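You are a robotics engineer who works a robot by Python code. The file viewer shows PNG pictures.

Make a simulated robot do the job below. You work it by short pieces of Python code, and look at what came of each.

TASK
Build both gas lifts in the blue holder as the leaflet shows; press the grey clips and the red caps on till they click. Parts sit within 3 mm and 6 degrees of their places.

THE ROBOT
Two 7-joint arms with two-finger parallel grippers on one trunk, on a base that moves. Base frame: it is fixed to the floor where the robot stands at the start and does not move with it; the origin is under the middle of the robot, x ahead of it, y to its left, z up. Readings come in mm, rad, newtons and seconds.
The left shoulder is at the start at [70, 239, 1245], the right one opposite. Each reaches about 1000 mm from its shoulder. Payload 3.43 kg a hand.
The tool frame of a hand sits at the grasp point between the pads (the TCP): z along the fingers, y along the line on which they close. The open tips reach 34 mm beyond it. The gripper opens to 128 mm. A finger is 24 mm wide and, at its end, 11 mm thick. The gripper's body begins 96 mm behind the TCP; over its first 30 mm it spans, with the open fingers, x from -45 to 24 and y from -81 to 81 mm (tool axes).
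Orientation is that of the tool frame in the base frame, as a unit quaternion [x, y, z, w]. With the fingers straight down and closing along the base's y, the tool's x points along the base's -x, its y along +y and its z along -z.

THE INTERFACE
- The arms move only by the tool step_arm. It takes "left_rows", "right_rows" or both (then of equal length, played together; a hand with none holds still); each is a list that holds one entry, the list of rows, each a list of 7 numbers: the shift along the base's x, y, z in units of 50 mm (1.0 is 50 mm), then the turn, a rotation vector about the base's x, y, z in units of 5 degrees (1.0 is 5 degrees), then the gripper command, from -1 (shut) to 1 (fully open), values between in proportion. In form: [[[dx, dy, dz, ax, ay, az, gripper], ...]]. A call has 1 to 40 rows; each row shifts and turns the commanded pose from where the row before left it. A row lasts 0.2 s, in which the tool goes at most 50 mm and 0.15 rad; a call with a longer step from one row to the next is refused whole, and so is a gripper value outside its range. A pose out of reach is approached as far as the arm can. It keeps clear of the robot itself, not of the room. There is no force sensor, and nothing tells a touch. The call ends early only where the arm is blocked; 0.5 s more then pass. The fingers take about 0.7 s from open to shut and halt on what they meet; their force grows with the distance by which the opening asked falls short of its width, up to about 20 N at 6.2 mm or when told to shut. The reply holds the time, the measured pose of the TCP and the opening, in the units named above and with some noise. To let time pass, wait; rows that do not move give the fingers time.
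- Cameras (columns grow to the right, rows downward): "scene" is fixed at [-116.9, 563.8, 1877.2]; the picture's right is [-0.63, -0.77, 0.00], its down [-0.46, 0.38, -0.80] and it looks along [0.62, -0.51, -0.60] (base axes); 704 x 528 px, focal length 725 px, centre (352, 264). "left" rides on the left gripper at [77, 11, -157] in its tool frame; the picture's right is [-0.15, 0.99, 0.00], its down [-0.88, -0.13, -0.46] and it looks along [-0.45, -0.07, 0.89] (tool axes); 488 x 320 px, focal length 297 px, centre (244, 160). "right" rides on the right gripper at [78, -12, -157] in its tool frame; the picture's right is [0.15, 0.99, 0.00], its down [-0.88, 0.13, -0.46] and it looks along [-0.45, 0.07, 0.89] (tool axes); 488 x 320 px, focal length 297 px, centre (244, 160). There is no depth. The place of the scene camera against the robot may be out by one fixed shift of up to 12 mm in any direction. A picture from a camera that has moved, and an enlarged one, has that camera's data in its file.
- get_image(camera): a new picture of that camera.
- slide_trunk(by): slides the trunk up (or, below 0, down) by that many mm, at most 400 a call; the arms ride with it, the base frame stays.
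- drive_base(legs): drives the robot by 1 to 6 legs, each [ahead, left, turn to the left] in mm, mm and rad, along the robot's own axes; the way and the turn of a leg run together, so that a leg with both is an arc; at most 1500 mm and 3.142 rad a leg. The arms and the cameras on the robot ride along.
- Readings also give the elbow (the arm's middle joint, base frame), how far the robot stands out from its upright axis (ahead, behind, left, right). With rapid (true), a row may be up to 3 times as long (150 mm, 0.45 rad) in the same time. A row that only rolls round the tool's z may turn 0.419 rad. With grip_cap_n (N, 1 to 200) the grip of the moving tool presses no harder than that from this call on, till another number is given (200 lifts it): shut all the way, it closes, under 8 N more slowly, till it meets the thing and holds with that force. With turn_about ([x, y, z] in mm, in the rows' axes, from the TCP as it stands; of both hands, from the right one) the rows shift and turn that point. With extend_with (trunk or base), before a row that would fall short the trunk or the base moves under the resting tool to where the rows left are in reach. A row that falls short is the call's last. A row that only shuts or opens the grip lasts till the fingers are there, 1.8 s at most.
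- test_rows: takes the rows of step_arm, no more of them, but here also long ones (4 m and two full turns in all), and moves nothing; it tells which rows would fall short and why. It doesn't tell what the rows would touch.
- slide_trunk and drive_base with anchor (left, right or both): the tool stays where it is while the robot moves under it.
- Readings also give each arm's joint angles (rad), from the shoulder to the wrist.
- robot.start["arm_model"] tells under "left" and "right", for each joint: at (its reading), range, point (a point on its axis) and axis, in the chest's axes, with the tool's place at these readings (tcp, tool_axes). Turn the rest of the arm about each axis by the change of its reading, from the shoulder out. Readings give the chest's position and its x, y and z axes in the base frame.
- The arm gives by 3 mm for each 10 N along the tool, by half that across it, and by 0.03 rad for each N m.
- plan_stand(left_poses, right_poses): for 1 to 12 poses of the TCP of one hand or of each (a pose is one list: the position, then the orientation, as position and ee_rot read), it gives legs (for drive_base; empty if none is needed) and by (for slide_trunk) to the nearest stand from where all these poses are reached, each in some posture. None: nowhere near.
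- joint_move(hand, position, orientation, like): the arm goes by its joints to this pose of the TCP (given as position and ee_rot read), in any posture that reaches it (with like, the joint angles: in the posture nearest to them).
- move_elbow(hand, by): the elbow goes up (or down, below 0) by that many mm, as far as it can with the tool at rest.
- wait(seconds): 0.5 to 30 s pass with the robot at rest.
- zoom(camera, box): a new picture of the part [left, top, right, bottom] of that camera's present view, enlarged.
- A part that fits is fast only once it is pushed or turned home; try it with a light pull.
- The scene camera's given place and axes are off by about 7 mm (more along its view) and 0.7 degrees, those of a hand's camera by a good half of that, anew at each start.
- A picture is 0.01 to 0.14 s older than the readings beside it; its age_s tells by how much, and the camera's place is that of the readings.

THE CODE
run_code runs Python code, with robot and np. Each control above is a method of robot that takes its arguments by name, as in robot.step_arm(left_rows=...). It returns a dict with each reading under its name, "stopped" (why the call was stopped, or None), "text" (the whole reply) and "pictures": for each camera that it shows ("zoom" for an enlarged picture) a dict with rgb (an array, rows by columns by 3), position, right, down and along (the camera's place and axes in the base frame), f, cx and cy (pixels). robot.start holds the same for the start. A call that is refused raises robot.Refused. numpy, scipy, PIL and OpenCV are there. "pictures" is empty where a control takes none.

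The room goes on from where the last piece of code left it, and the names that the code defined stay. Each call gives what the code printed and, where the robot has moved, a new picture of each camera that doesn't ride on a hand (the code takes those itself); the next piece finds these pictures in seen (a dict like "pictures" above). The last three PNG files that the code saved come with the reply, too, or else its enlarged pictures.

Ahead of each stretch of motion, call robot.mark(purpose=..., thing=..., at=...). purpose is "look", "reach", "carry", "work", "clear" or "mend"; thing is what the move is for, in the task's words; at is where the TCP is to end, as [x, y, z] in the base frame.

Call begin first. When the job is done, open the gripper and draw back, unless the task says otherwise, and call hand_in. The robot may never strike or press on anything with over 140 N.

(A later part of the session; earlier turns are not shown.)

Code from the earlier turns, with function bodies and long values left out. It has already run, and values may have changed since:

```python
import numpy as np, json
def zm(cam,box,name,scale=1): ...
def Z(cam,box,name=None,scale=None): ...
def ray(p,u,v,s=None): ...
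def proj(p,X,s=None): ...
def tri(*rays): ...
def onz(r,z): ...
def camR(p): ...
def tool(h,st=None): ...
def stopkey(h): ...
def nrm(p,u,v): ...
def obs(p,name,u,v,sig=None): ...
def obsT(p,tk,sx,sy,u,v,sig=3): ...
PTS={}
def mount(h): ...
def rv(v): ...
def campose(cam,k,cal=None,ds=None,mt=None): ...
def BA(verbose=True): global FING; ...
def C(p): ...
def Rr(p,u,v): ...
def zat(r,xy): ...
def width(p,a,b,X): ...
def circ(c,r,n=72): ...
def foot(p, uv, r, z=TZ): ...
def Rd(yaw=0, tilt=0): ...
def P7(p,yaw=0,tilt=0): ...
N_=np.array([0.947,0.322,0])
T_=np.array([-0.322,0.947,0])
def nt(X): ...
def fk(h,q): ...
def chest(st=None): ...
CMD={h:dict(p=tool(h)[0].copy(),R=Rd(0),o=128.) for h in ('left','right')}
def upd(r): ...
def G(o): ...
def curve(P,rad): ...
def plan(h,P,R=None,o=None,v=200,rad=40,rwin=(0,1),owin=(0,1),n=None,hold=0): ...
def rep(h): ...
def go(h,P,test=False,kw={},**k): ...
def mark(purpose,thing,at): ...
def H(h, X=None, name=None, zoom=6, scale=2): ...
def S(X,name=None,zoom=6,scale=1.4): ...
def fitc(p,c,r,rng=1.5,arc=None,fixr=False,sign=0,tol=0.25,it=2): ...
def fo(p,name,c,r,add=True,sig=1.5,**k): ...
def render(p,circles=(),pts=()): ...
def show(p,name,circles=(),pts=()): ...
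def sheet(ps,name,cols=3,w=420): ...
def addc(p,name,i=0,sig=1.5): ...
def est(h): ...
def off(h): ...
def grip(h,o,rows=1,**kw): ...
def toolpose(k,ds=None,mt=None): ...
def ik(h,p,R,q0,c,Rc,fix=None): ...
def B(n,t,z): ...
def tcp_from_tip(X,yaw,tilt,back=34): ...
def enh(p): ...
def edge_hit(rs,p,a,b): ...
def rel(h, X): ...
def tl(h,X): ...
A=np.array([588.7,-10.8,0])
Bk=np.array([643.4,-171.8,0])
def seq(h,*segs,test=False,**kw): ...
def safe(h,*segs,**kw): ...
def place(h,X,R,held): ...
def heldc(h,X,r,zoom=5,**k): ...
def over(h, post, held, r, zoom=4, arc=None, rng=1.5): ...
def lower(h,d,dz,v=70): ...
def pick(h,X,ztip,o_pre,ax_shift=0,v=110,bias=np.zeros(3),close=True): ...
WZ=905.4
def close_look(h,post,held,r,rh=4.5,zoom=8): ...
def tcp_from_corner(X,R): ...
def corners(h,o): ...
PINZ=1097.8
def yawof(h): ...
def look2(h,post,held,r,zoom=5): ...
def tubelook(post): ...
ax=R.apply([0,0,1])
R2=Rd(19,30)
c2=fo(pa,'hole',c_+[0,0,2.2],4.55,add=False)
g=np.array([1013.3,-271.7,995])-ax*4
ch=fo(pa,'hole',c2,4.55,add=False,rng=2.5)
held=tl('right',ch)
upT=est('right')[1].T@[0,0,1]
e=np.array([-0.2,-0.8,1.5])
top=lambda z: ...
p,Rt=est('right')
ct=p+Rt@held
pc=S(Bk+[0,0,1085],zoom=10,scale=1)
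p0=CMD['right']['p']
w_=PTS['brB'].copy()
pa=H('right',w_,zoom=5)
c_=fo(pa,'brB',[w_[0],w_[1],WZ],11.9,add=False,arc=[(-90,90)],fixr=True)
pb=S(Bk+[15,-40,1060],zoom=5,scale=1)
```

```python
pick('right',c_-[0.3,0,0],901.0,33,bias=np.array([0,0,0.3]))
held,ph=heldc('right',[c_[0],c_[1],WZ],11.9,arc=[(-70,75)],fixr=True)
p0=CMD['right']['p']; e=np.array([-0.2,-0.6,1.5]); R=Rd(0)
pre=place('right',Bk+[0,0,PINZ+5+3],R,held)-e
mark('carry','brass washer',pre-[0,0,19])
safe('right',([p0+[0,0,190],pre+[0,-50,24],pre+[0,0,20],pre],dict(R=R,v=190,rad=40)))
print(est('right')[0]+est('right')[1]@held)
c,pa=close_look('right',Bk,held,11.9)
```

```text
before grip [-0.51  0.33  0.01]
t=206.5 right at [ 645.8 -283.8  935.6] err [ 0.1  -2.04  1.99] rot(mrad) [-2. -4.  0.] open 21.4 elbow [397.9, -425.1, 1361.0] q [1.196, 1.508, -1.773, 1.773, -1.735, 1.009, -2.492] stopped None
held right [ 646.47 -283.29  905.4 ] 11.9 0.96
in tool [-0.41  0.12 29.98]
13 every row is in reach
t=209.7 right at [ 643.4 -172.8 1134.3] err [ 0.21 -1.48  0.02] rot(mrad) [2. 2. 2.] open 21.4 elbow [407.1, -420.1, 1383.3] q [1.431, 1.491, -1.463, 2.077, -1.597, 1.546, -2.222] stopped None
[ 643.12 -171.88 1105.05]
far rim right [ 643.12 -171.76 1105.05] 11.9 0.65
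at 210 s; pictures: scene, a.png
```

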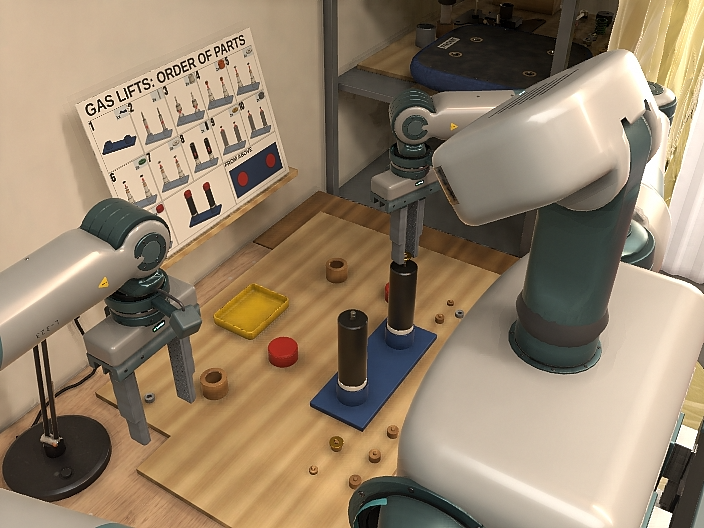

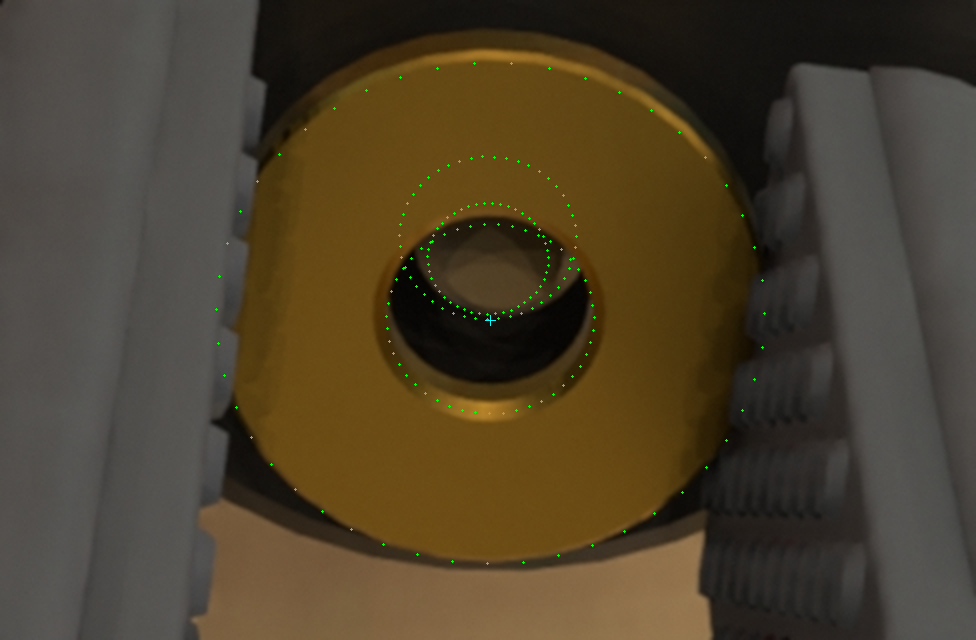

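```python
lower('right',[0.1,0.3],17.2,v=40)
p,Rt=est('right'); ct=p+Rt@held; print(ct)
pa=H('right',ct,zoom=6); c=fo(pa,'washer',ct,11.9,add=False,arc=[(-60,60)],fixr=True)
assert np.linalg.norm(c-ct)<0.8 and ct[2]<1091
p0=CMD['right']['p']
mark('clear','brass washer',p0+[0,0,35])
go('right',[p0],o=42,n=2)
w_=PTS['brA'].copy()
mark('reach','second brass washer',[w_[0],w_[1],935])
safe('right',([p0+[0,0,45],[w_[0],w_[1],1160],[w_[0],w_[1],960]],dict(R=Rd(36),o=42,rad=45,rwin=(0.1,0.6),v=200)))
pb=H('right',w_,zoom=5); c_=fo(pb,'brA',[w_[0],w_[1],WZ],11.9,add=False,arc=[(-54,126)],fixr=True); print(est('right')[0],w_)
sheet([pa,pb],'a',w=480)
```

```text
t=211.4 right at [ 643.1 -172.7 1119.4] err [-0.19 -1.68  2.32] rot(mrad) [2. 2. 2.] open 21.4 elbow [408.0, -420.4, 1380.8] q [1.4, 1.487, -1.478, 2.075, -1.621, 1.508, -2.22] stopped None
est [ 643.65 -172.34 1118.79] err [ 0.36 -1.32  1.7 ]
[ 644.02 -172.14 1088.8 ]
washer right [ 643.98 -172.08 1088.8 ] 11.9 0.98
t=212.2 right at [ 640.9 -171.2 1118.5] err [-2.39 -0.18  1.42] rot(mrad) [2. 2. 2.] open 41.6 elbow [407.4, -420.2, 1380.0] q [1.398, 1.489, -1.478, 2.077, -1.621, 1.506, -2.22] stopped None
22 every row is in reach
t=217.0 right at [521.5  75.7 961.7] err [-1.27 -1.72  1.7 ] rot(mrad) [ 0.67  4.42 -4.42] open 41.6 elbow [554.8, -254.6, 1257.9] q [1.121, 0.906, -1.649, 2.3, -2.07, 1.44, -1.993] stopped None
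brA right [522.61  77.03 905.4 ] 11.9 1.0
[521.92  76.14 961.91] [522.77  77.42 906.18]
at 217 s; pictures: scene, a.png
```

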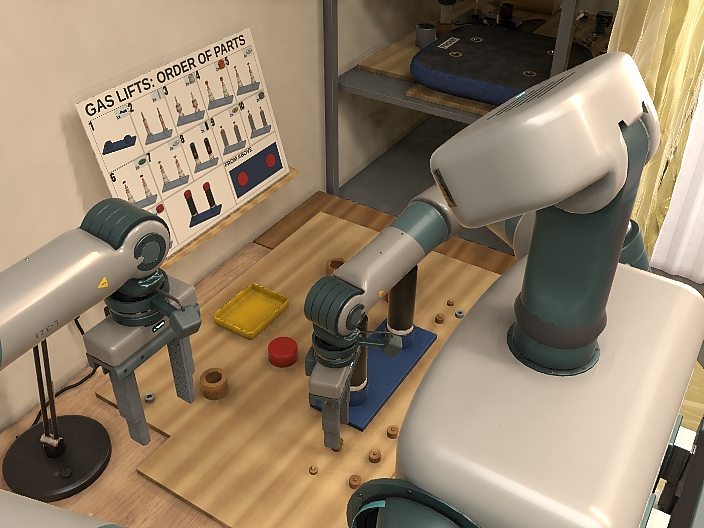

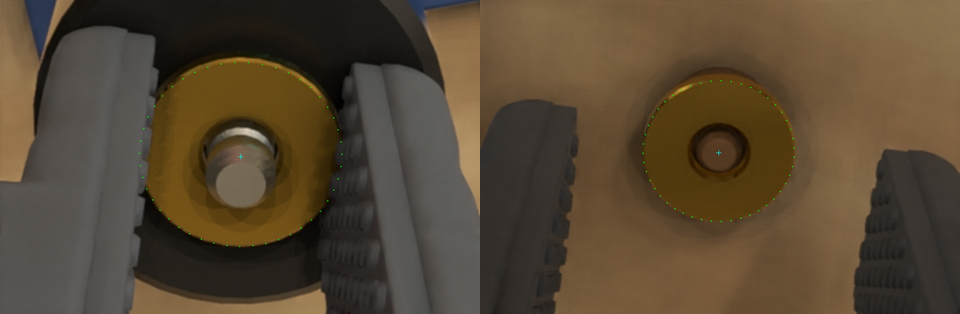

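```python
pick('right',c_,901.0,33,bias=np.array([0,0,0.2]))
held,ph=heldc('right',[c_[0],c_[1],WZ],11.9,arc=[(-25,100)],fixr=True)
p0=CMD['right']['p']; e=np.array([-0.3,-0.6,1.5]); R=Rd(19)
pre=place('right',A+[0,0,PINZ+5+3],R,held)-e
mark('carry','second brass washer',pre-[0,0,19])
safe('right',([p0+[0,0,190],pre+[-30,40,24],pre+[0,0,20],pre],dict(R=R,v=190,rad=40,rwin=(0.4,0.95))))
print(est('right')[0]+est('right')[1]@held)
c,pa=close_look('right',A,held,11.9)
pb=S(Bk+[0,0,1088],zoom=14,scale=1); fo(pb,'brassB',Bk+[0,0,1086.2],11.9,add=False,arc=[(230,410)],fixr=True); sheet([pb],'b',w=500)
```

```text
before grip [0.34 0.66 0.4 ]
t=219.0 right at [522.2  77.  935.2] err [-1.26 -1.32  1.91] rot(mrad) [-1.9  -0.62 -4.42] open 21.4 elbow [553.2, -254.7, 1244.8] q [1.077, 0.89, -1.67, 2.258, -2.128, 1.41, -2.002] stopped None
held right [522.74  78.12 905.4 ] 11.9 1.0
in tool [-0.43  0.15 29.7 ]
13 every row is in reach
t=222.1 right at [ 586.8  -12.7 1134.9] err [-1.84 -2.22  0.9 ] rot(mrad) [-4.28  1.31  0.  ] open 21.4 elbow [513.0, -344.5, 1362.9] q [1.417, 1.183, -1.431, 2.313, -1.618, 1.613, -2.019] stopped None
[ 587.8   -12.56 1105.46]
far rim right [ 587.77  -12.58 1105.46] 11.9 0.8
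brassB scene [ 643.24 -171.65 1086.2 ] 11.9 0.83
at 222 s; pictures: scene, a.png, b.png
```

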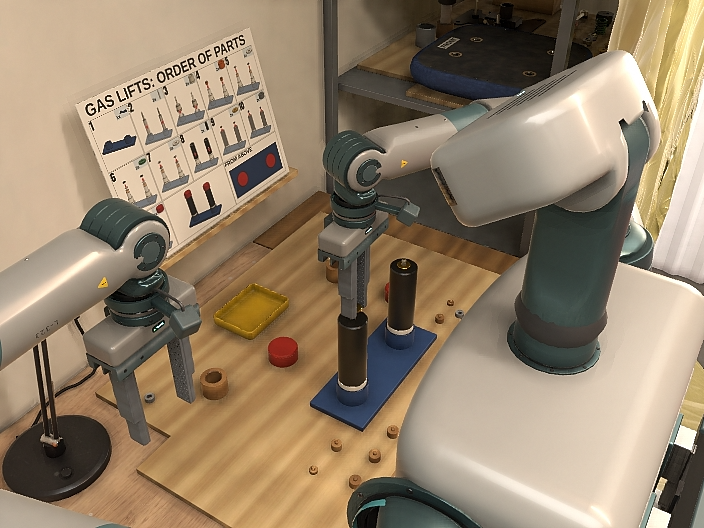

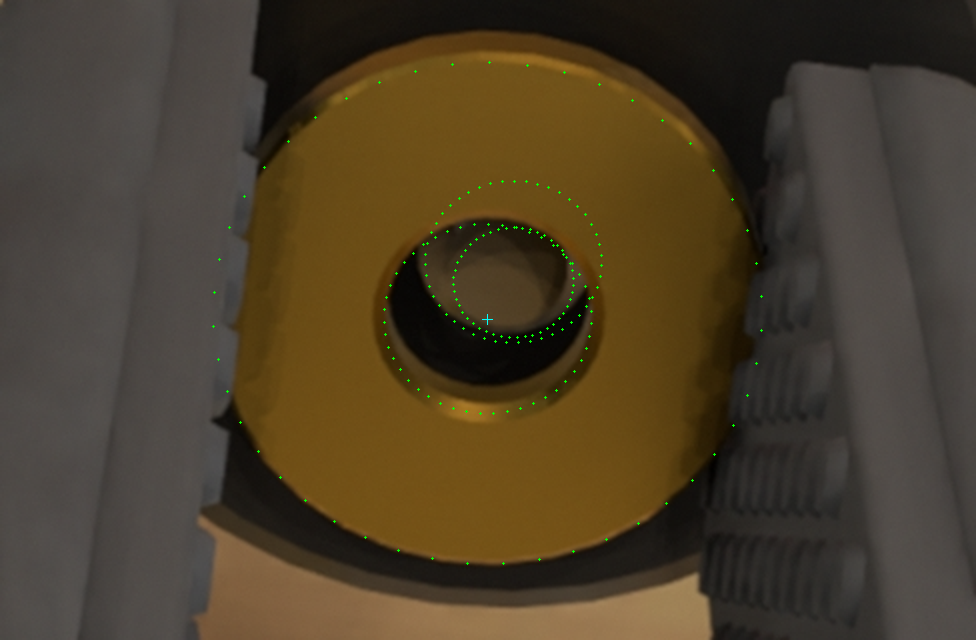

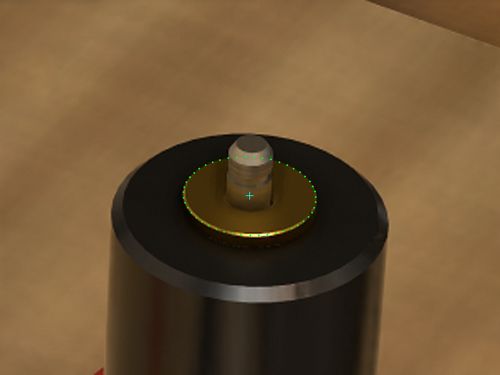

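```python
lower('right',[0.7,1.2],17.5,v=40)
p,Rt=est('right'); ct=p+Rt@held; print(ct)
pa=H('right',ct,zoom=6); c=fo(pa,'washer',ct,11.9,add=False,arc=[(-41,79)],fixr=True)
assert np.linalg.norm(c-ct)<0.8 and ct[2]<1091
p0=CMD['right']['p']
mark('clear','second brass washer',p0+[0,0,30]+N_*50)
go('right',[p0],o=40,n=2)
w_=PTS['clipA'].copy(); print(w_)
mark('reach','grey clip',[w_[0],w_[1],927])
safe('right',([p0+[0,0,22],p0+[0,0,15]+N_*80,B(835,0,1010),[w_[0],w_[1],985],[w_[0],w_[1],955]],dict(R=Rd(-24),o=36,rad=35,rwin=(0.15,0.7),v=190)))
pb=H('right',w_,zoom=6); c_=fo(pb,'clipA',w_,8.9,add=False); fo(pb,'bottom',[w_[0],w_[1],891.5],8.9,add=False,arc=[(95,215)],fixr=True); fo(pb,'hole',w_,5.1,add=False,rng=0.8); print(est('right')[0],w_)
sheet([pa,pb],'a',w=560)
```

```text
t=223.4 right at [ 588.6  -10.7 1117.1] err [-0.74 -1.42  0.6 ] rot(mrad) [-4.28  1.31  0.  ] open 21.4 elbow [512.9, -339.4, 1353.6] q [1.381, 1.178, -1.445, 2.306, -1.66, 1.587, -2.019] stopped None
est [ 589.09  -10.7  1117.17] err [-0.25 -1.42  0.67]
[ 589.38  -10.54 1087.47]
washer right [ 589.36  -10.55 1087.47] 11.9 0.98
t=223.9 right at [ 588.2  -10.5 1117. ] err [-1.14 -1.22  0.5 ] rot(mrad) [0. 0. 0.] open 39.7 elbow [513.5, -337.6, 1354.4] q [1.379, 1.178, -1.443, 2.307, -1.662, 1.583, -2.021] stopped None
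[815.01 271.43 899.82]
24 every row is in reach
t=229.1 right at [814.8 271.8 955.6] err [-0.21  0.37  0.6 ] rot(mrad) [-0.42 -1.96 -0.23] open 37.5 elbow [615.2, 0.6, 1262.3] q [1.262, 0.3, -1.504, 1.004, -1.813, 1.388, -1.676] stopped None
clipA right [814.76 271.2  899.82] 8.96 1.0
bottom right [814.68 271.27 891.5 ] 8.9 0.95
hole right [814.96 271.16 899.82] 5.29 0.66
[814.89 271.86 955.97] [815.01 271.43 899.82]
at 229 s; pictures: scene, a.png
```

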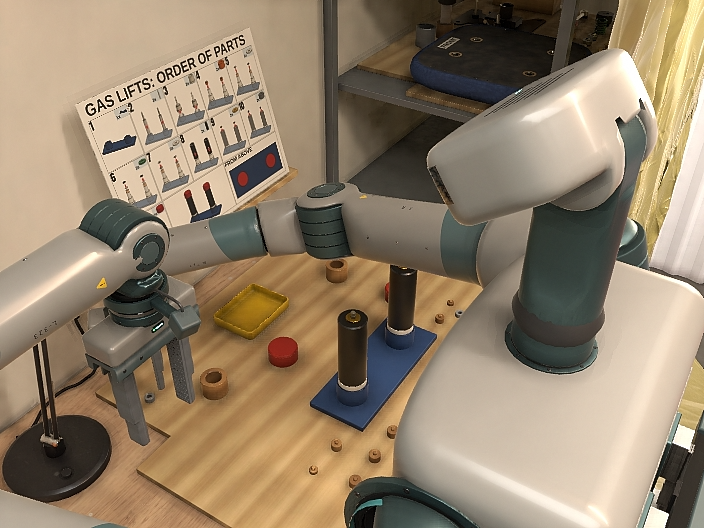

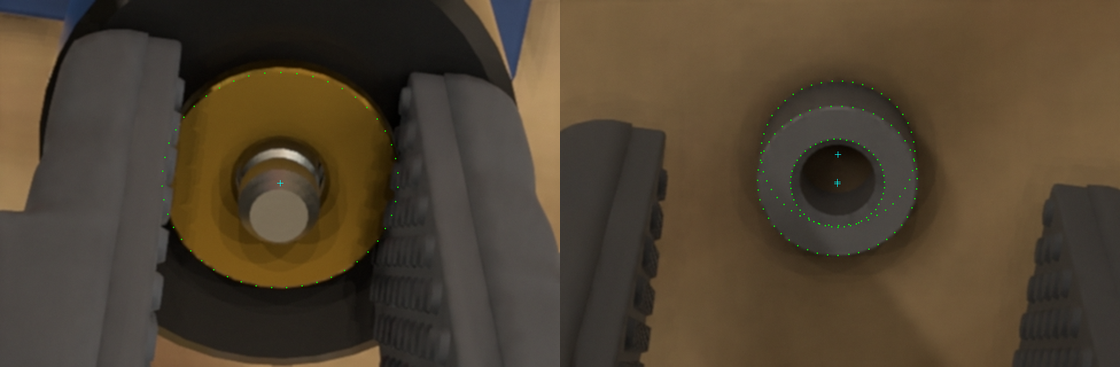

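```python
CZ=899.8
pick('right',c_,893.4,28,v=80)
held,ph=heldc('right',[c_[0],c_[1],CZ],8.95,zoom=6,arc=[(-80,35),(110,200)],fixr=True)
p0=CMD['right']['p']; e=np.array([-0.6,-1.2,0.8]); R=Rd(0)
pre=place('right',A+[0,0,PINZ+3.5+8.3],R,held)-e
mark('carry','grey clip',pre-[0,0,15])
safe('right',([p0+[0,0,50],B(790,-30,1060),pre+[0,0,22]+N_*60+T_*45,pre+[0,0,20],pre],dict(R=R,v=190,rad=40,rwin=(0.35,0.9))))
def cliplook(post):
    p,Rt=est('right'); ct=p+Rt@held; yw=yawof('right'); print(ct)
    pa=H('right',ct-[0,0,8],zoom=6); c=fo(pa,'clip',ct,8.95,add=False,arc=[(yw-55,yw+55),(yw+135,yw+225)],fixr=True)
    pw=H('right',post+[0,0,1083],zoom=4); t=fo(pw,'tube',post+[0,0,1081],25,add=False,arc=[(yw+120,yw+240)],fixr=True)
    b=fo(pa,'brass',post+[0,0,1086.1],11.9,add=False,arc=[(yw+125,yw+235)],fixr=True)
    pa['circ']+=[(post+[0,0,PINZ],2.7)]
    pb=S(post+[0,0,1095],zoom=16,scale=1); pb['circ']=[(c,8.95),(post+[0,0,PINZ],2.7),(post+[0,0,1086.1],11.9)]
    sheet([pa],'a',w=900); sheet([pb],'b',w=704); return c
c=cliplook(A)
```

```text
before grip [-0.37 -0.29 -0.42]
t=230.9 right at [813.7 270.5 926.4] err [-1.19 -0.27 -0.03] rot(mrad) [-0.42 -1.96 -0.23] open 17.0 elbow [609.1, 8.9, 1250.3] q [1.229, 0.278, -1.515, 0.946, -1.822, 1.346, -1.705] stopped None
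held right [814.28 271.19 899.8 ] 8.95 0.94
in tool [ 0.22  0.05 26.79]
19 every row is in reach
t=235.3 right at [ 588.1   -9.9 1137.5] err [-1.42 -0.25  1.91] rot(mrad) [-2.  4. -2.] open 17.0 elbow [512.2, -340.1, 1363.9] q [1.393, 1.178, -1.41, 2.309, -1.625, 1.614, -1.681] stopped None
[ 587.81   -9.83 1109.95]
clip right [ 587.94   -9.74 1109.95] 8.95 0.91
tube right [ 588.96   -9.87 1081.  ] 25.0 1.0
brass right [ 587.93  -10.   1086.1 ] 11.9 1.0
at 235 s; pictures: scene, a.png, b.png
```

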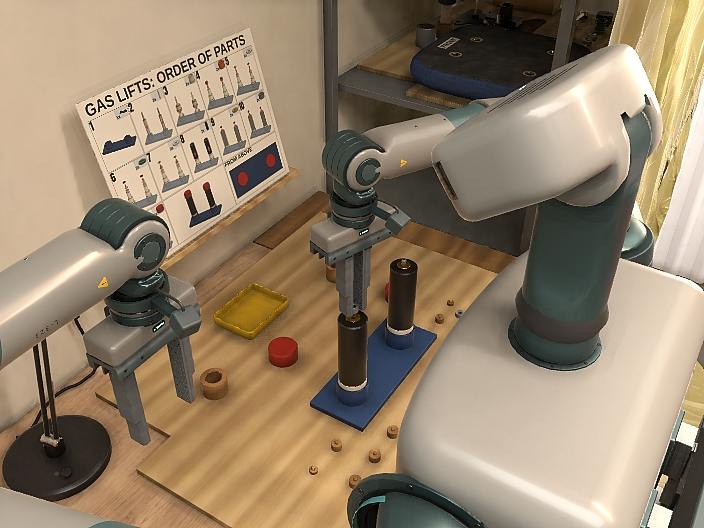

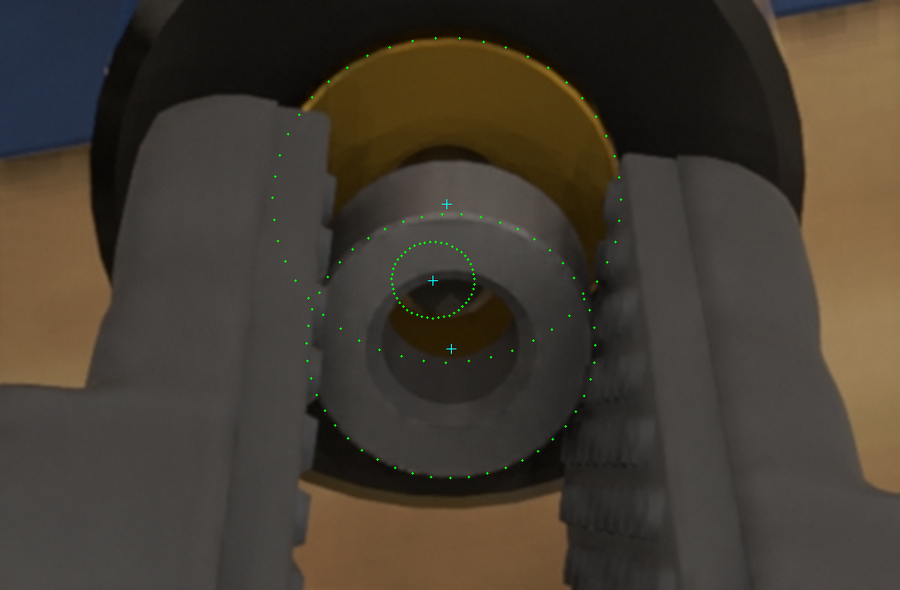

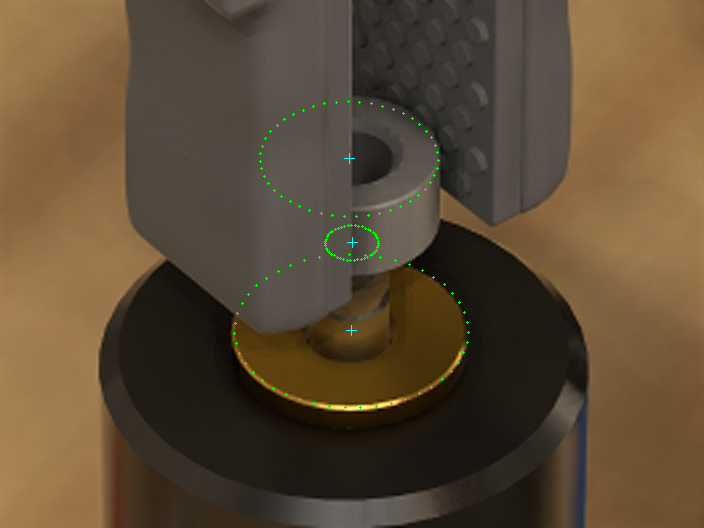

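```python
mark('work','grey clip',est('right')[0]-[0,0,15.5])
p0=CMD['right']['p']; d=np.array([0.4,-0.15,0])
go('right',[p0+d+[0,0,-2],p0+d+[0,0,-21.5]],v=25,rad=2,hold=1)
def clipstate(post):
    p,Rt=est('right'); ct=p+Rt@held; yw=yawof('right'); print('clip top by hand',ct,'err',off('right')[0])
    pa=H('right',ct,zoom=8); c=fo(pa,'clip',ct,8.95,add=False,arc=[(yw-55,yw+55),(yw+135,yw+225)],fixr=True); print('slip in picture',c-ct)
    pb=S(post+[0,0,1092],zoom=16,scale=1); pb['circ']=[(post+[0,0,1094.4],8.95)]
    sheet([pa,pb],'a',w=600)
clipstate(A)
```

```text
t=237.4 right at [ 588.8   -9.8 1121.3] err [-1.12 -0.    7.21] rot(mrad) [ 0. -4. -2.] open 16.8 elbow [509.3, -341.3, 1356.0] q [1.358, 1.178, -1.422, 2.304, -1.672, 1.588, -1.688] stopped None
clip top by hand [ 589.52  -10.26 1093.9 ] err [-0.28 -0.51  6.6 ]
clip right [ 590.6   -10.11 1093.9 ] 8.96 0.94
slip in picture [1.08 0.16 0.  ]
at 237 s; pictures: scene, a.png
```

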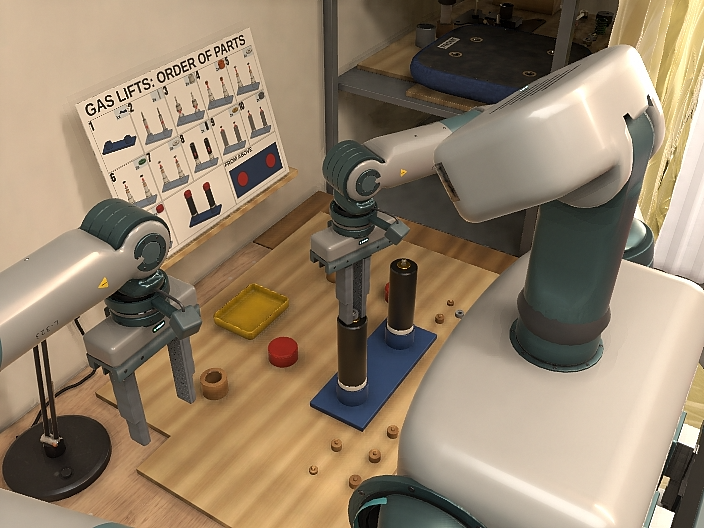

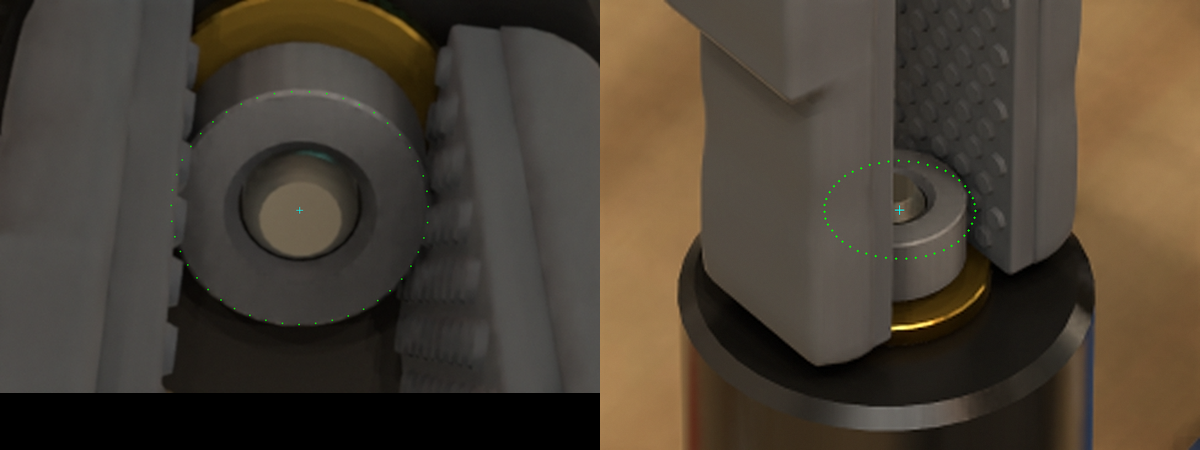

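```python
p0=CMD['right']['p']
mark('work','grey clip',A+[0,0,1094.4+34])
seq('right',([p0+[0,0,6]],dict(o=26,n=2)),([p0+[0,0,19]],dict(n=2)),([p0+[0,0,19]],dict(o=10,n=2,hold=1)))
p,Rt=est('right'); print('tips',p+Rt@[0,0,33.8])
pa=H('right',A+[0,0,1098],zoom=8); pa['circ']=[(A+[0,0,PINZ],2.7),(np.array([p+Rt@[x,sy*5.4,33.8] for x in (-11.8,0,11.8) for sy in (1,-1)]),None)]
pb=S(A+[0,0,1092],zoom=16,scale=1); pb['circ']=[(A+[0,0,1094.4],8.95)]
sheet([pa,pb],'a',w=640)
```

```text
t=239.4 right at [ 588.2   -9.5 1133.2] err [-1.72  0.3   0.11] rot(mrad) [ 2. -2. -2.] open 9.5 elbow [510.9, -339.6, 1359.1] q [1.379, 1.18, -1.401, 2.311, -1.635, 1.611, -1.682] stopped None
tips [ 588.61   -9.79 1099.52]
at 239 s; pictures: scene, a.png
```

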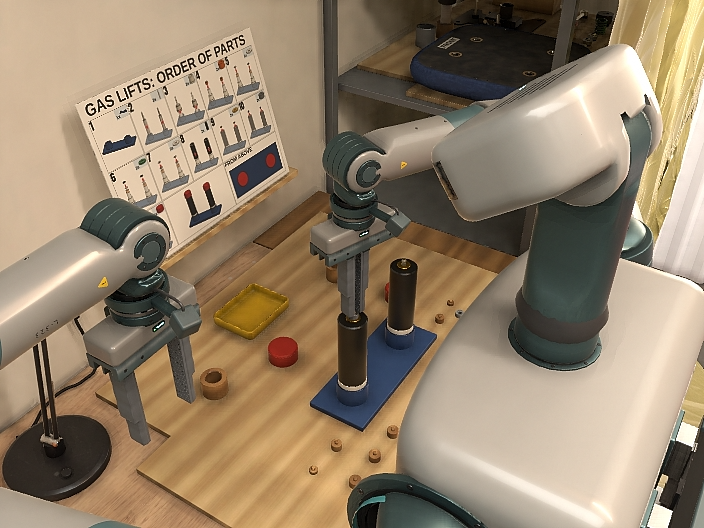

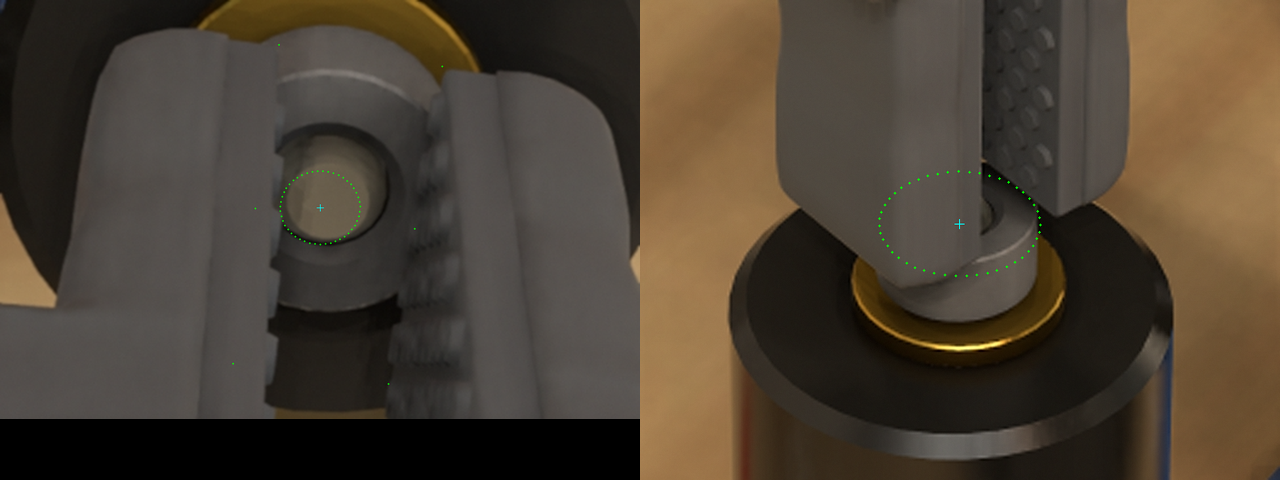

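```python
p0=CMD['right']['p']; d=np.array([0,-0.4,0])
go('right',[p0+d+[0,0,-1],p0+d+[0,0,-16]],v=25,rad=1,hold=1)
p,Rt=est('right'); print('tips',p+Rt@[0,0,33.8],'err',off('right')[0])
pa=H('right',A+[0,0,1096],zoom=8); pa['circ']=[(A+[0,0,PINZ],2.7)]
pb=S(A+[0,0,1092],zoom=16,scale=1); pb['circ']=[(A+[0,0,1094.4],8.95)]
sheet([pa,pb],'a',w=640)
```

```text
t=240.7 right at [ 590.   -10.5 1130.2] err [ 0.08 -0.3  13.11] rot(mrad) [ 4. -8. -4.] open 9.6 elbow [511.0, -341.4, 1358.4] q [1.365, 1.178, -1.403, 2.304, -1.653, 1.602, -1.689] stopped None
tips [ 590.68   -9.47 1096.9 ] err [ 0.48  0.56 13.61]
at 241 s; pictures: scene, a.png
```

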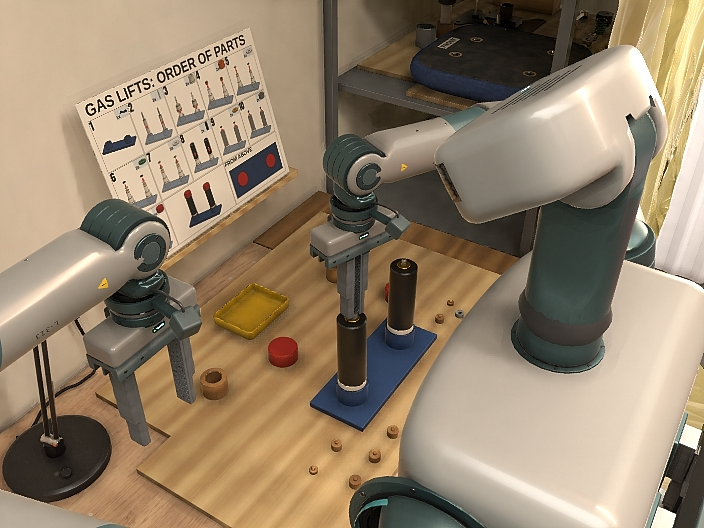

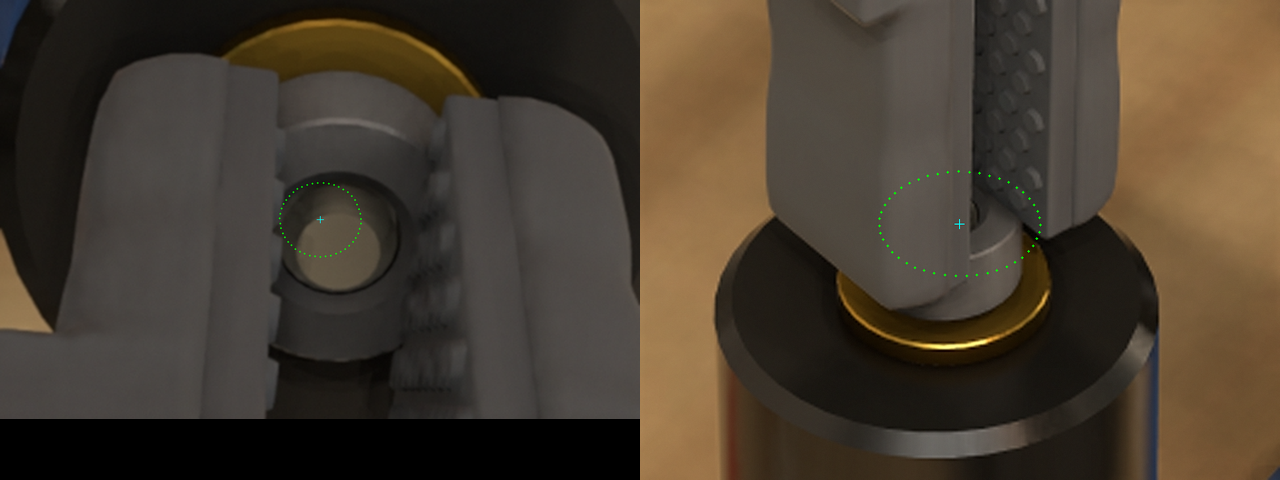

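```python
p0=CMD['right']['p']+[-0.3,0,0]
seq('right',([p0+[0,0,15]],dict(n=3)),([p0+[0,0,15]],dict(o=26,n=2)),([p0+[0,0,5]],dict(n=2,hold=1)))
grip('right',0)
p,Rt=est('right'); z0=p[2]; print('tips',p+Rt@[0,0,33.8])
pb0=S(A+[0,0,1092],zoom=16,scale=1); pc0=S(A+[0,0,950],zoom=12,scale=1); pa0=H('right',A+[0,0,1096],zoom=8)
go('right',[CMD['right']['p']+[0,0,4]],n=3,hold=1)
print('rose',est('right')[0][2]-z0)
pb1=S(A+[0,0,1092],zoom=16,scale=1); pc1=S(A+[0,0,950],zoom=12,scale=1); pa1=H('right',A+[0,0,1096],zoom=8)
sheet([pa0,pb0,pc0,pa1,pb1,pc1],'a',w=460)
```

```text
t=242.6 right at [ 588.9  -11.  1123. ] err [-0.72 -0.8   0.91] rot(mrad) [ 2.  0. -4.] open 25.8 elbow [509.8, -340.2, 1354.7] q [1.353, 1.18, -1.403, 2.306, -1.66, 1.597, -1.688] stopped None
t=243.1 right at [ 589.   -12.5 1123.3] err [-0.62 -2.3   1.21] rot(mrad) [ 4.  2. -2.] open 16.5 elbow [509.8, -340.2, 1354.7] q [1.351, 1.182, -1.403, 2.306, -1.658, 1.595, -1.691] stopped None
tips [ 588.92  -11.74 1089.92]
t=244.4 right at [ 587.6  -12.6 1126.2] err [-2.02 -2.4   0.11] rot(mrad) [ 4.  2. -4.] open 16.5 elbow [511.1, -343.5, 1356.7] q [1.354, 1.183, -1.4, 2.307, -1.653, 1.6, -1.691] stopped None
rose 2.5970508310579135
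at 244 s; pictures: scene, a.png
```

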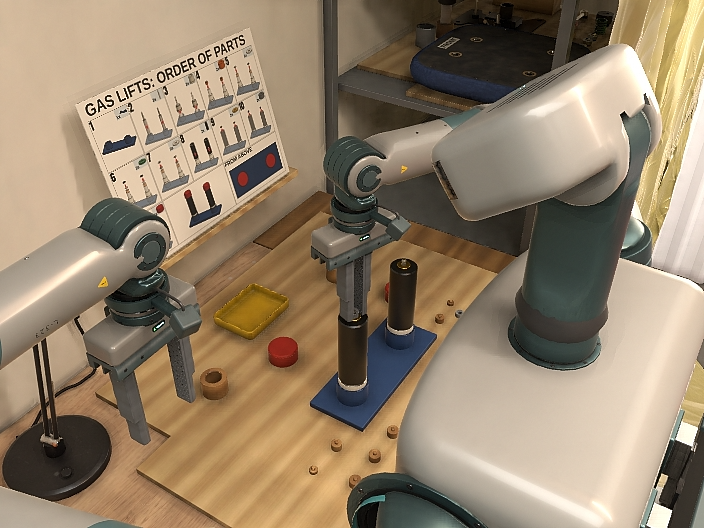

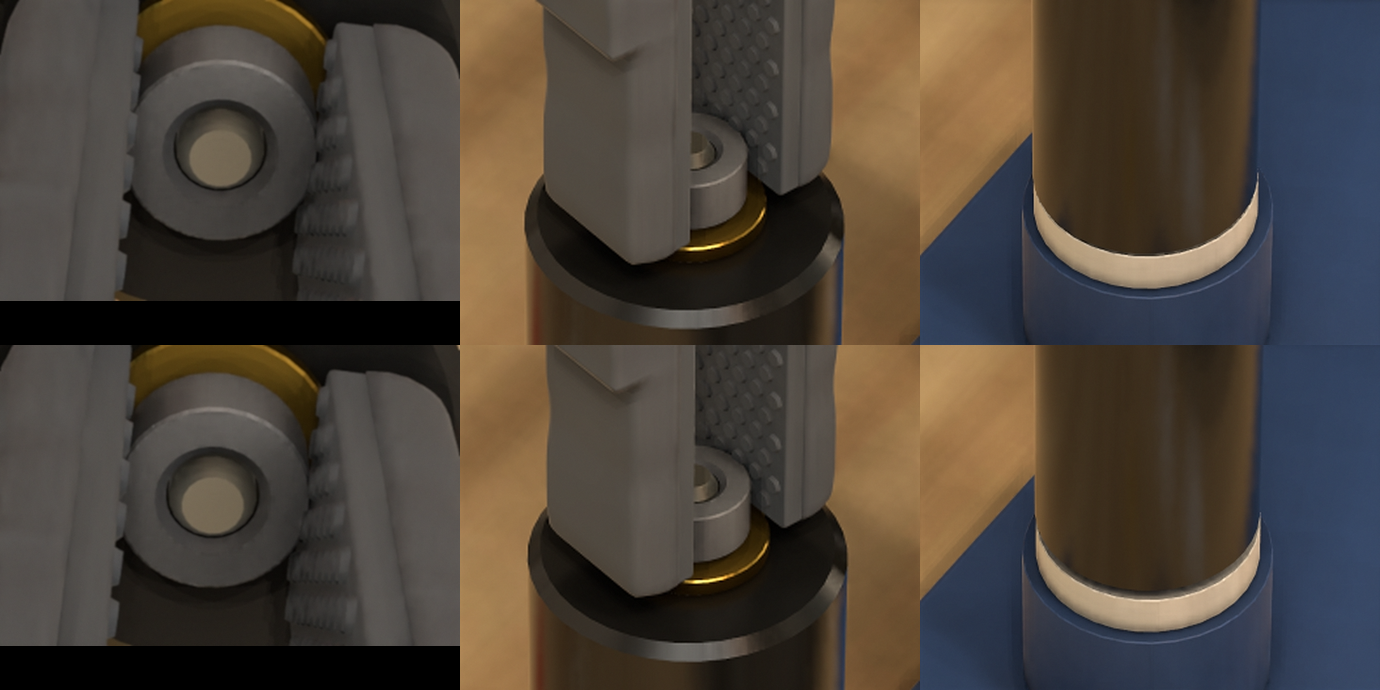

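```python
p0=CMD['right']['p']
go('right',[p0+[0.5,0.5,-5]],n=3)
p0=CMD['right']['p']
mark('clear','grey clip',p0+[0,0,35])
go('right',[p0+[0,0,1]],o=34,n=2); p0=CMD['right']['p']
w_=PTS['clipB'].copy(); print(w_)
mark('reach','second grey clip',[w_[0],w_[1],927])
safe('right',([p0+[0,0,35],[w_[0],w_[1],1160],[w_[0],w_[1],955]],dict(R=Rd(0),o=32,rad=50,v=200)))
pb=H('right',w_,zoom=6); c_=fo(pb,'clipB',[w_[0],w_[1],CZ],8.95,add=False); print(est('right')[0],w_)
pc=S(A+[0,0,1092],zoom=16,scale=1); fo(pc,'clip on A',A+[0,0,1096],8.95,add=False); fo(pc,'tube',A+[0,0,1081],25,add=False,arc=[(60,215)],fixr=True)
sheet([pb,pc],'a',w=600)
```

```text
t=245.3 right at [ 590.6  -10.2 1123.8] err [ 0.48 -0.5   2.71] rot(mrad) [ 2.  2. -4.] open 16.4 elbow [512.3, -339.5, 1357.6] q [1.349, 1.178, -1.401, 2.304, -1.66, 1.599, -1.689] stopped None
t=246.0 right at [ 590.1  -10.7 1123.6] err [-0.02 -1.    1.51] rot(mrad) [ 2.  4. -2.] open 33.7 elbow [512.1, -341.6, 1355.0] q [1.349, 1.18, -1.401, 2.306, -1.658, 1.599, -1.689] stopped None
[ 630.86 -326.3   899.82]
20 every row is in reach
t=250.5 right at [ 628.6 -328.2  956.8] err [-2.26 -1.9   1.8 ] rot(mrad) [-2.  0. -2.] open 31.9 elbow [360.3, -440.8, 1374.6] q [1.063, 1.602, -1.623, 1.766, -1.681, 1.014, -2.611] stopped None
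clipB right [ 630.72 -326.28  899.8 ] 8.98 1.0
[ 629.06 -327.96  956.58] [ 630.86 -326.3   899.82]
clip on A scene [ 589.26  -11.07 1096.  ] 8.99 0.97
tube scene [ 589.96  -10.77 1081.  ] 25.0 0.98
at 251 s; pictures: scene, a.png
```

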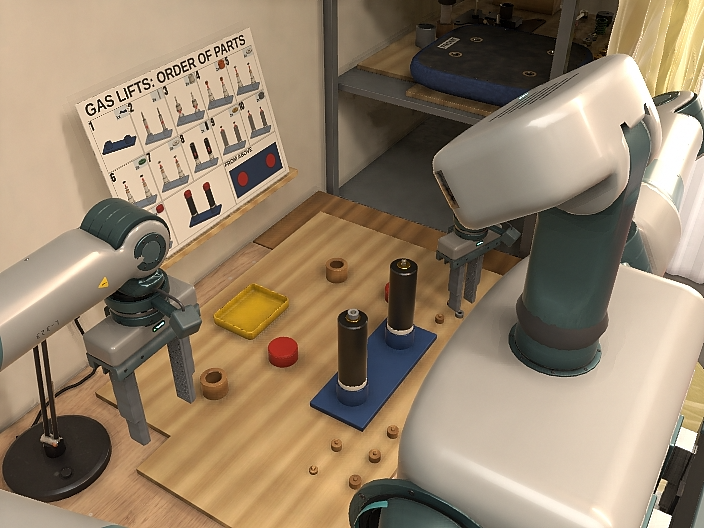

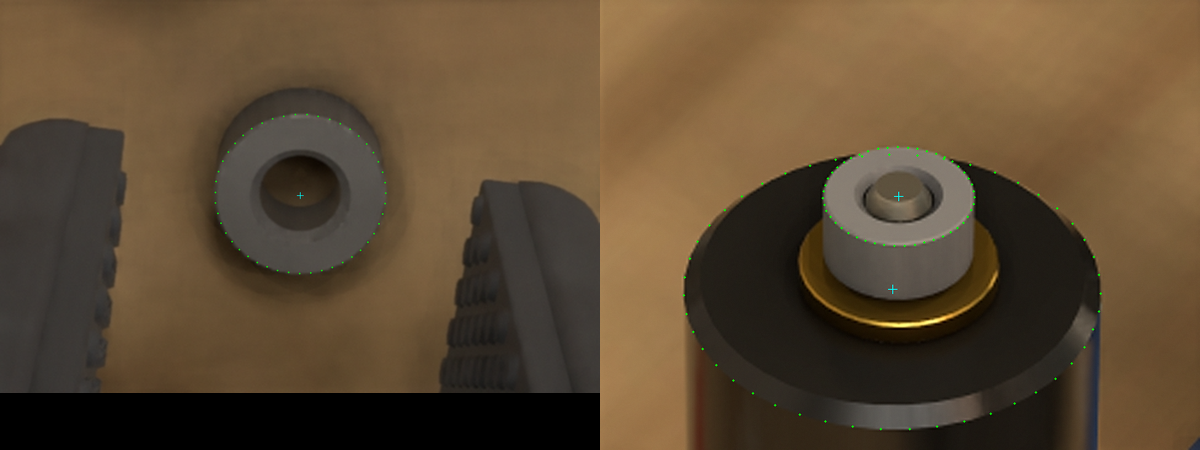

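```python
pick('right',c_,893.8,27,v=80,bias=np.array([-0.5,-0.3,0.4]))
held,ph=heldc('right',[c_[0],c_[1],CZ],8.95,zoom=6,arc=[(-55,55),(135,225)],fixr=True)
p0=CMD['right']['p']; e=np.array([-0.5,-1.0,1.2]); R=Rd(0)
pre=place('right',Bk+[0,0,PINZ+3.5+8.6],R,held)-e
mark('carry','second grey clip',pre-[0,0,14])
safe('right',([p0+[0,0,185],pre+[0,-60,24],pre+[0,0,20],pre],dict(R=R,v=190,rad=45)))
c=cliplook(Bk)
```

```text
before grip [ 0.36  0.23 -0.39]
t=252.1 right at [ 630.7 -326.   927.5] err [-1.32 -1.08  0.88] rot(mrad) [ 0.  4. -2.] open 16.8 elbow [372.4, -433.9, 1364.4] q [1.023, 1.56, -1.648, 1.721, -1.688, 0.955, -2.609] stopped None
held right [ 631.35 -325.84  899.8 ] 8.95 0.99
in tool [-0.07  0.12 27.41]
14 every row is in reach
t=255.4 right at [ 644.8 -171.3 1138.2] err [ 0.97 -0.38  2.09] rot(mrad) [ 0.  4. -2.] open 16.8 elbow [410.2, -421.2, 1369.8] q [1.197, 1.484, -1.197, 2.077, -1.6, 1.587, -2.22] stopped None
[ 644.5  -171.83 1109.84]
clip right [ 645.15 -172.42 1109.84] 8.96 0.58
tube right [ 643.99 -171.08 1081.  ] 25.0 0.98
brass right [ 643.92 -171.1  1086.1 ] 11.9 1.0
at 255 s; pictures: scene, a.png, b.png
```

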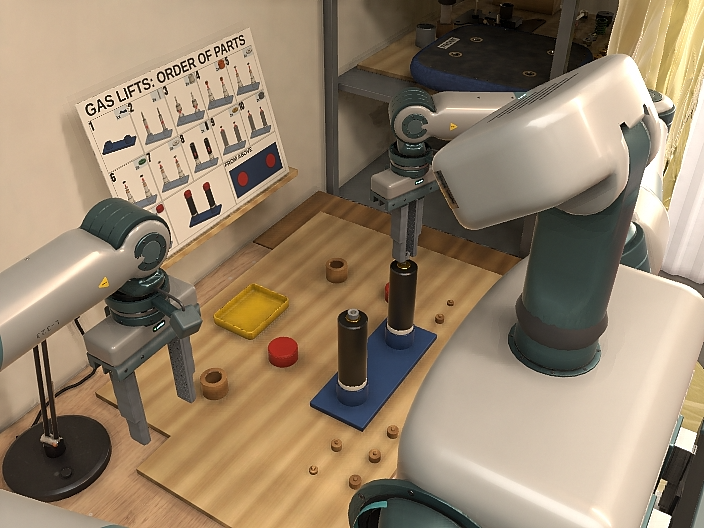

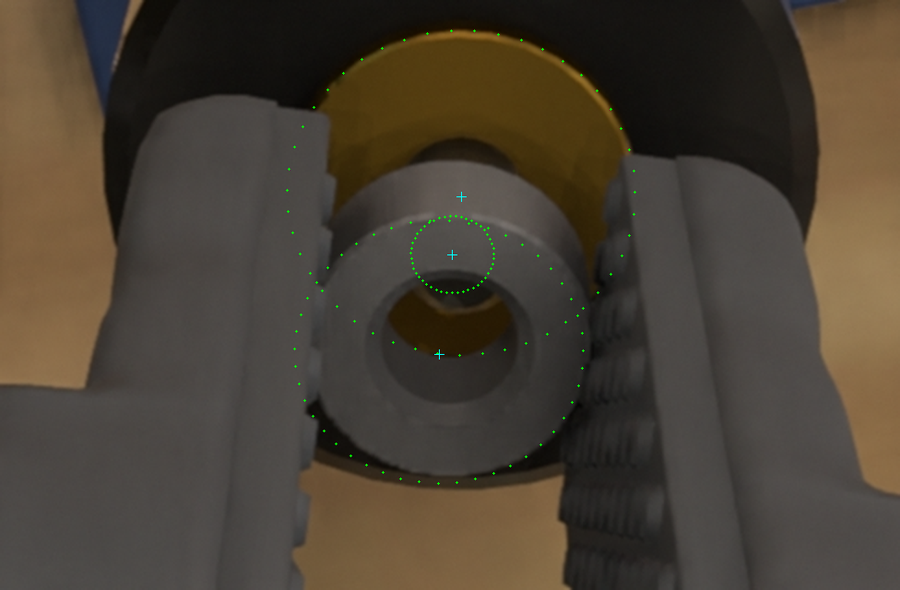

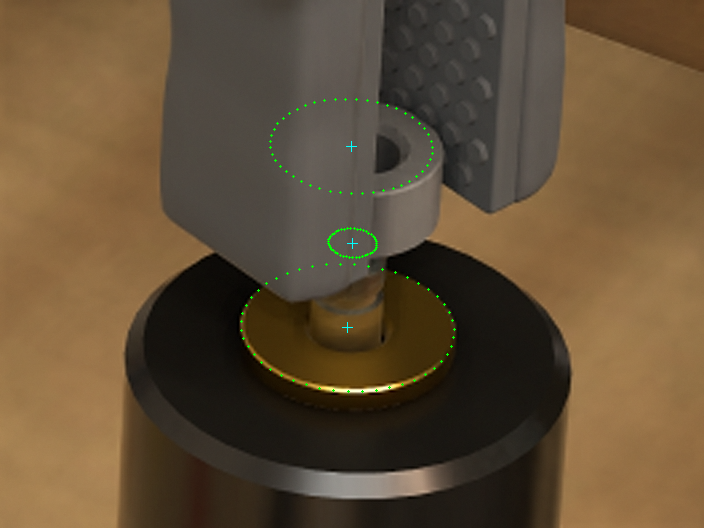

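```python
mark('work','second grey clip',est('right')[0]-[0,0,13.7])
p0=CMD['right']['p']; d=np.array([0.2,0.7,0])
go('right',[p0+d+[0,0,-2],p0+d+[0,0,-12.5]],v=25,rad=2,hold=1)
def clipstate(post):
    p,Rt=est('right'); ct=p+Rt@held; yw=yawof('right'); print('clip top by hand',ct,'err',off('right')[0])
    pa=H('right',ct,zoom=8); pa['circ']=[(ct,8.95)]
    pb=S(post+[0,0,1092],zoom=16,scale=1); t=fo(pb,'tube',post+[0,0,1081],25,add=False,arc=[(60,215)],fixr=True); b=fo(pb,'brass',post+[0,0,1086.1],11.7,add=False,arc=[(150,230)],fixr=True); pb['circ']+=[(np.array([b[0],b[1],1096.2]),8.95)]
    sheet([pa,pb],'a',w=640)
clipstate(Bk)
```

```text
t=256.5 right at [ 642.9 -171.4 1126.1] err [-1.13 -1.18  2.49] rot(mrad) [ 0.  4. -2.] open 16.8 elbow [408.3, -419.8, 1369.2] q [1.175, 1.482, -1.21, 2.079, -1.62, 1.557, -2.217] stopped None
clip top by hand [ 642.8  -171.81 1098.24] err [-1.23 -1.7   2.04]
tube scene [ 642.98 -172.05 1081.  ] 25.0 1.0
brass scene [ 642.56 -171.74 1086.1 ] 11.7 0.96
at 256 s; pictures: scene, a.png
```

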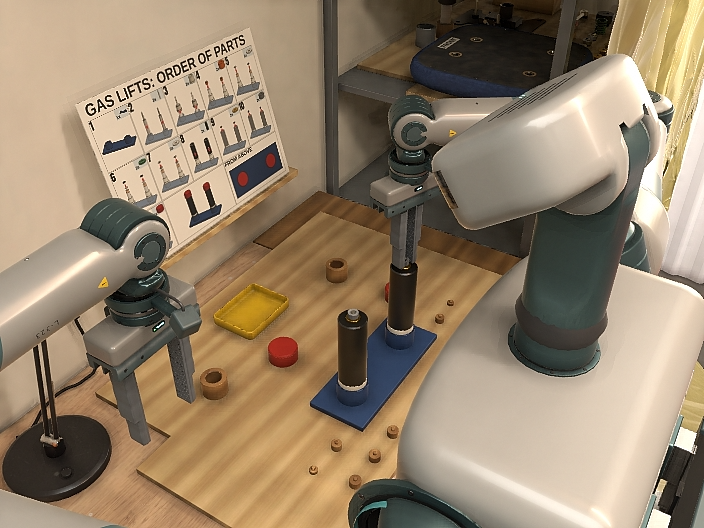

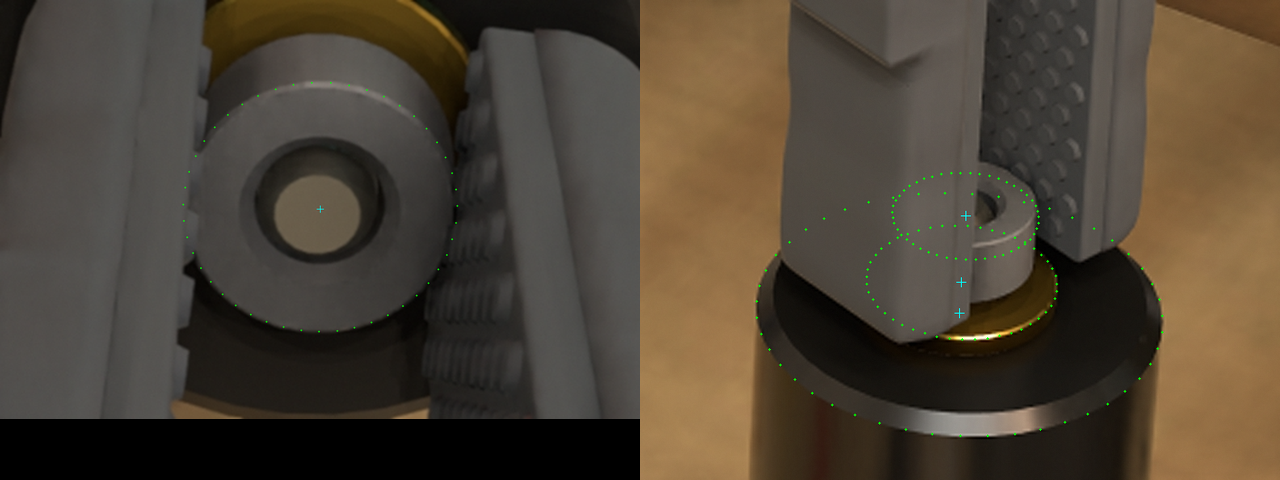

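```python
go('right',[CMD['right']['p']+[0.3,0.2,-3.5]],n=2,hold=1)
clipstate(Bk)
```

```text
t=257.1 right at [ 643.5 -173.2 1123.2] err [-0.83 -3.18  3.09] rot(mrad) [-2.  2. -2.] open 16.8 elbow [408.3, -419.8, 1369.2] q [1.171, 1.482, -1.211, 2.077, -1.623, 1.553, -2.218] stopped None
clip top by hand [ 643.51 -172.27 1095.19] err [-0.86 -2.32  2.49]
tube scene [ 643.02 -171.98 1081.  ] 25.0 1.0
brass scene [ 642.62 -171.67 1086.1 ] 11.7 0.96
at 257 s; pictures: scene, a.png
```

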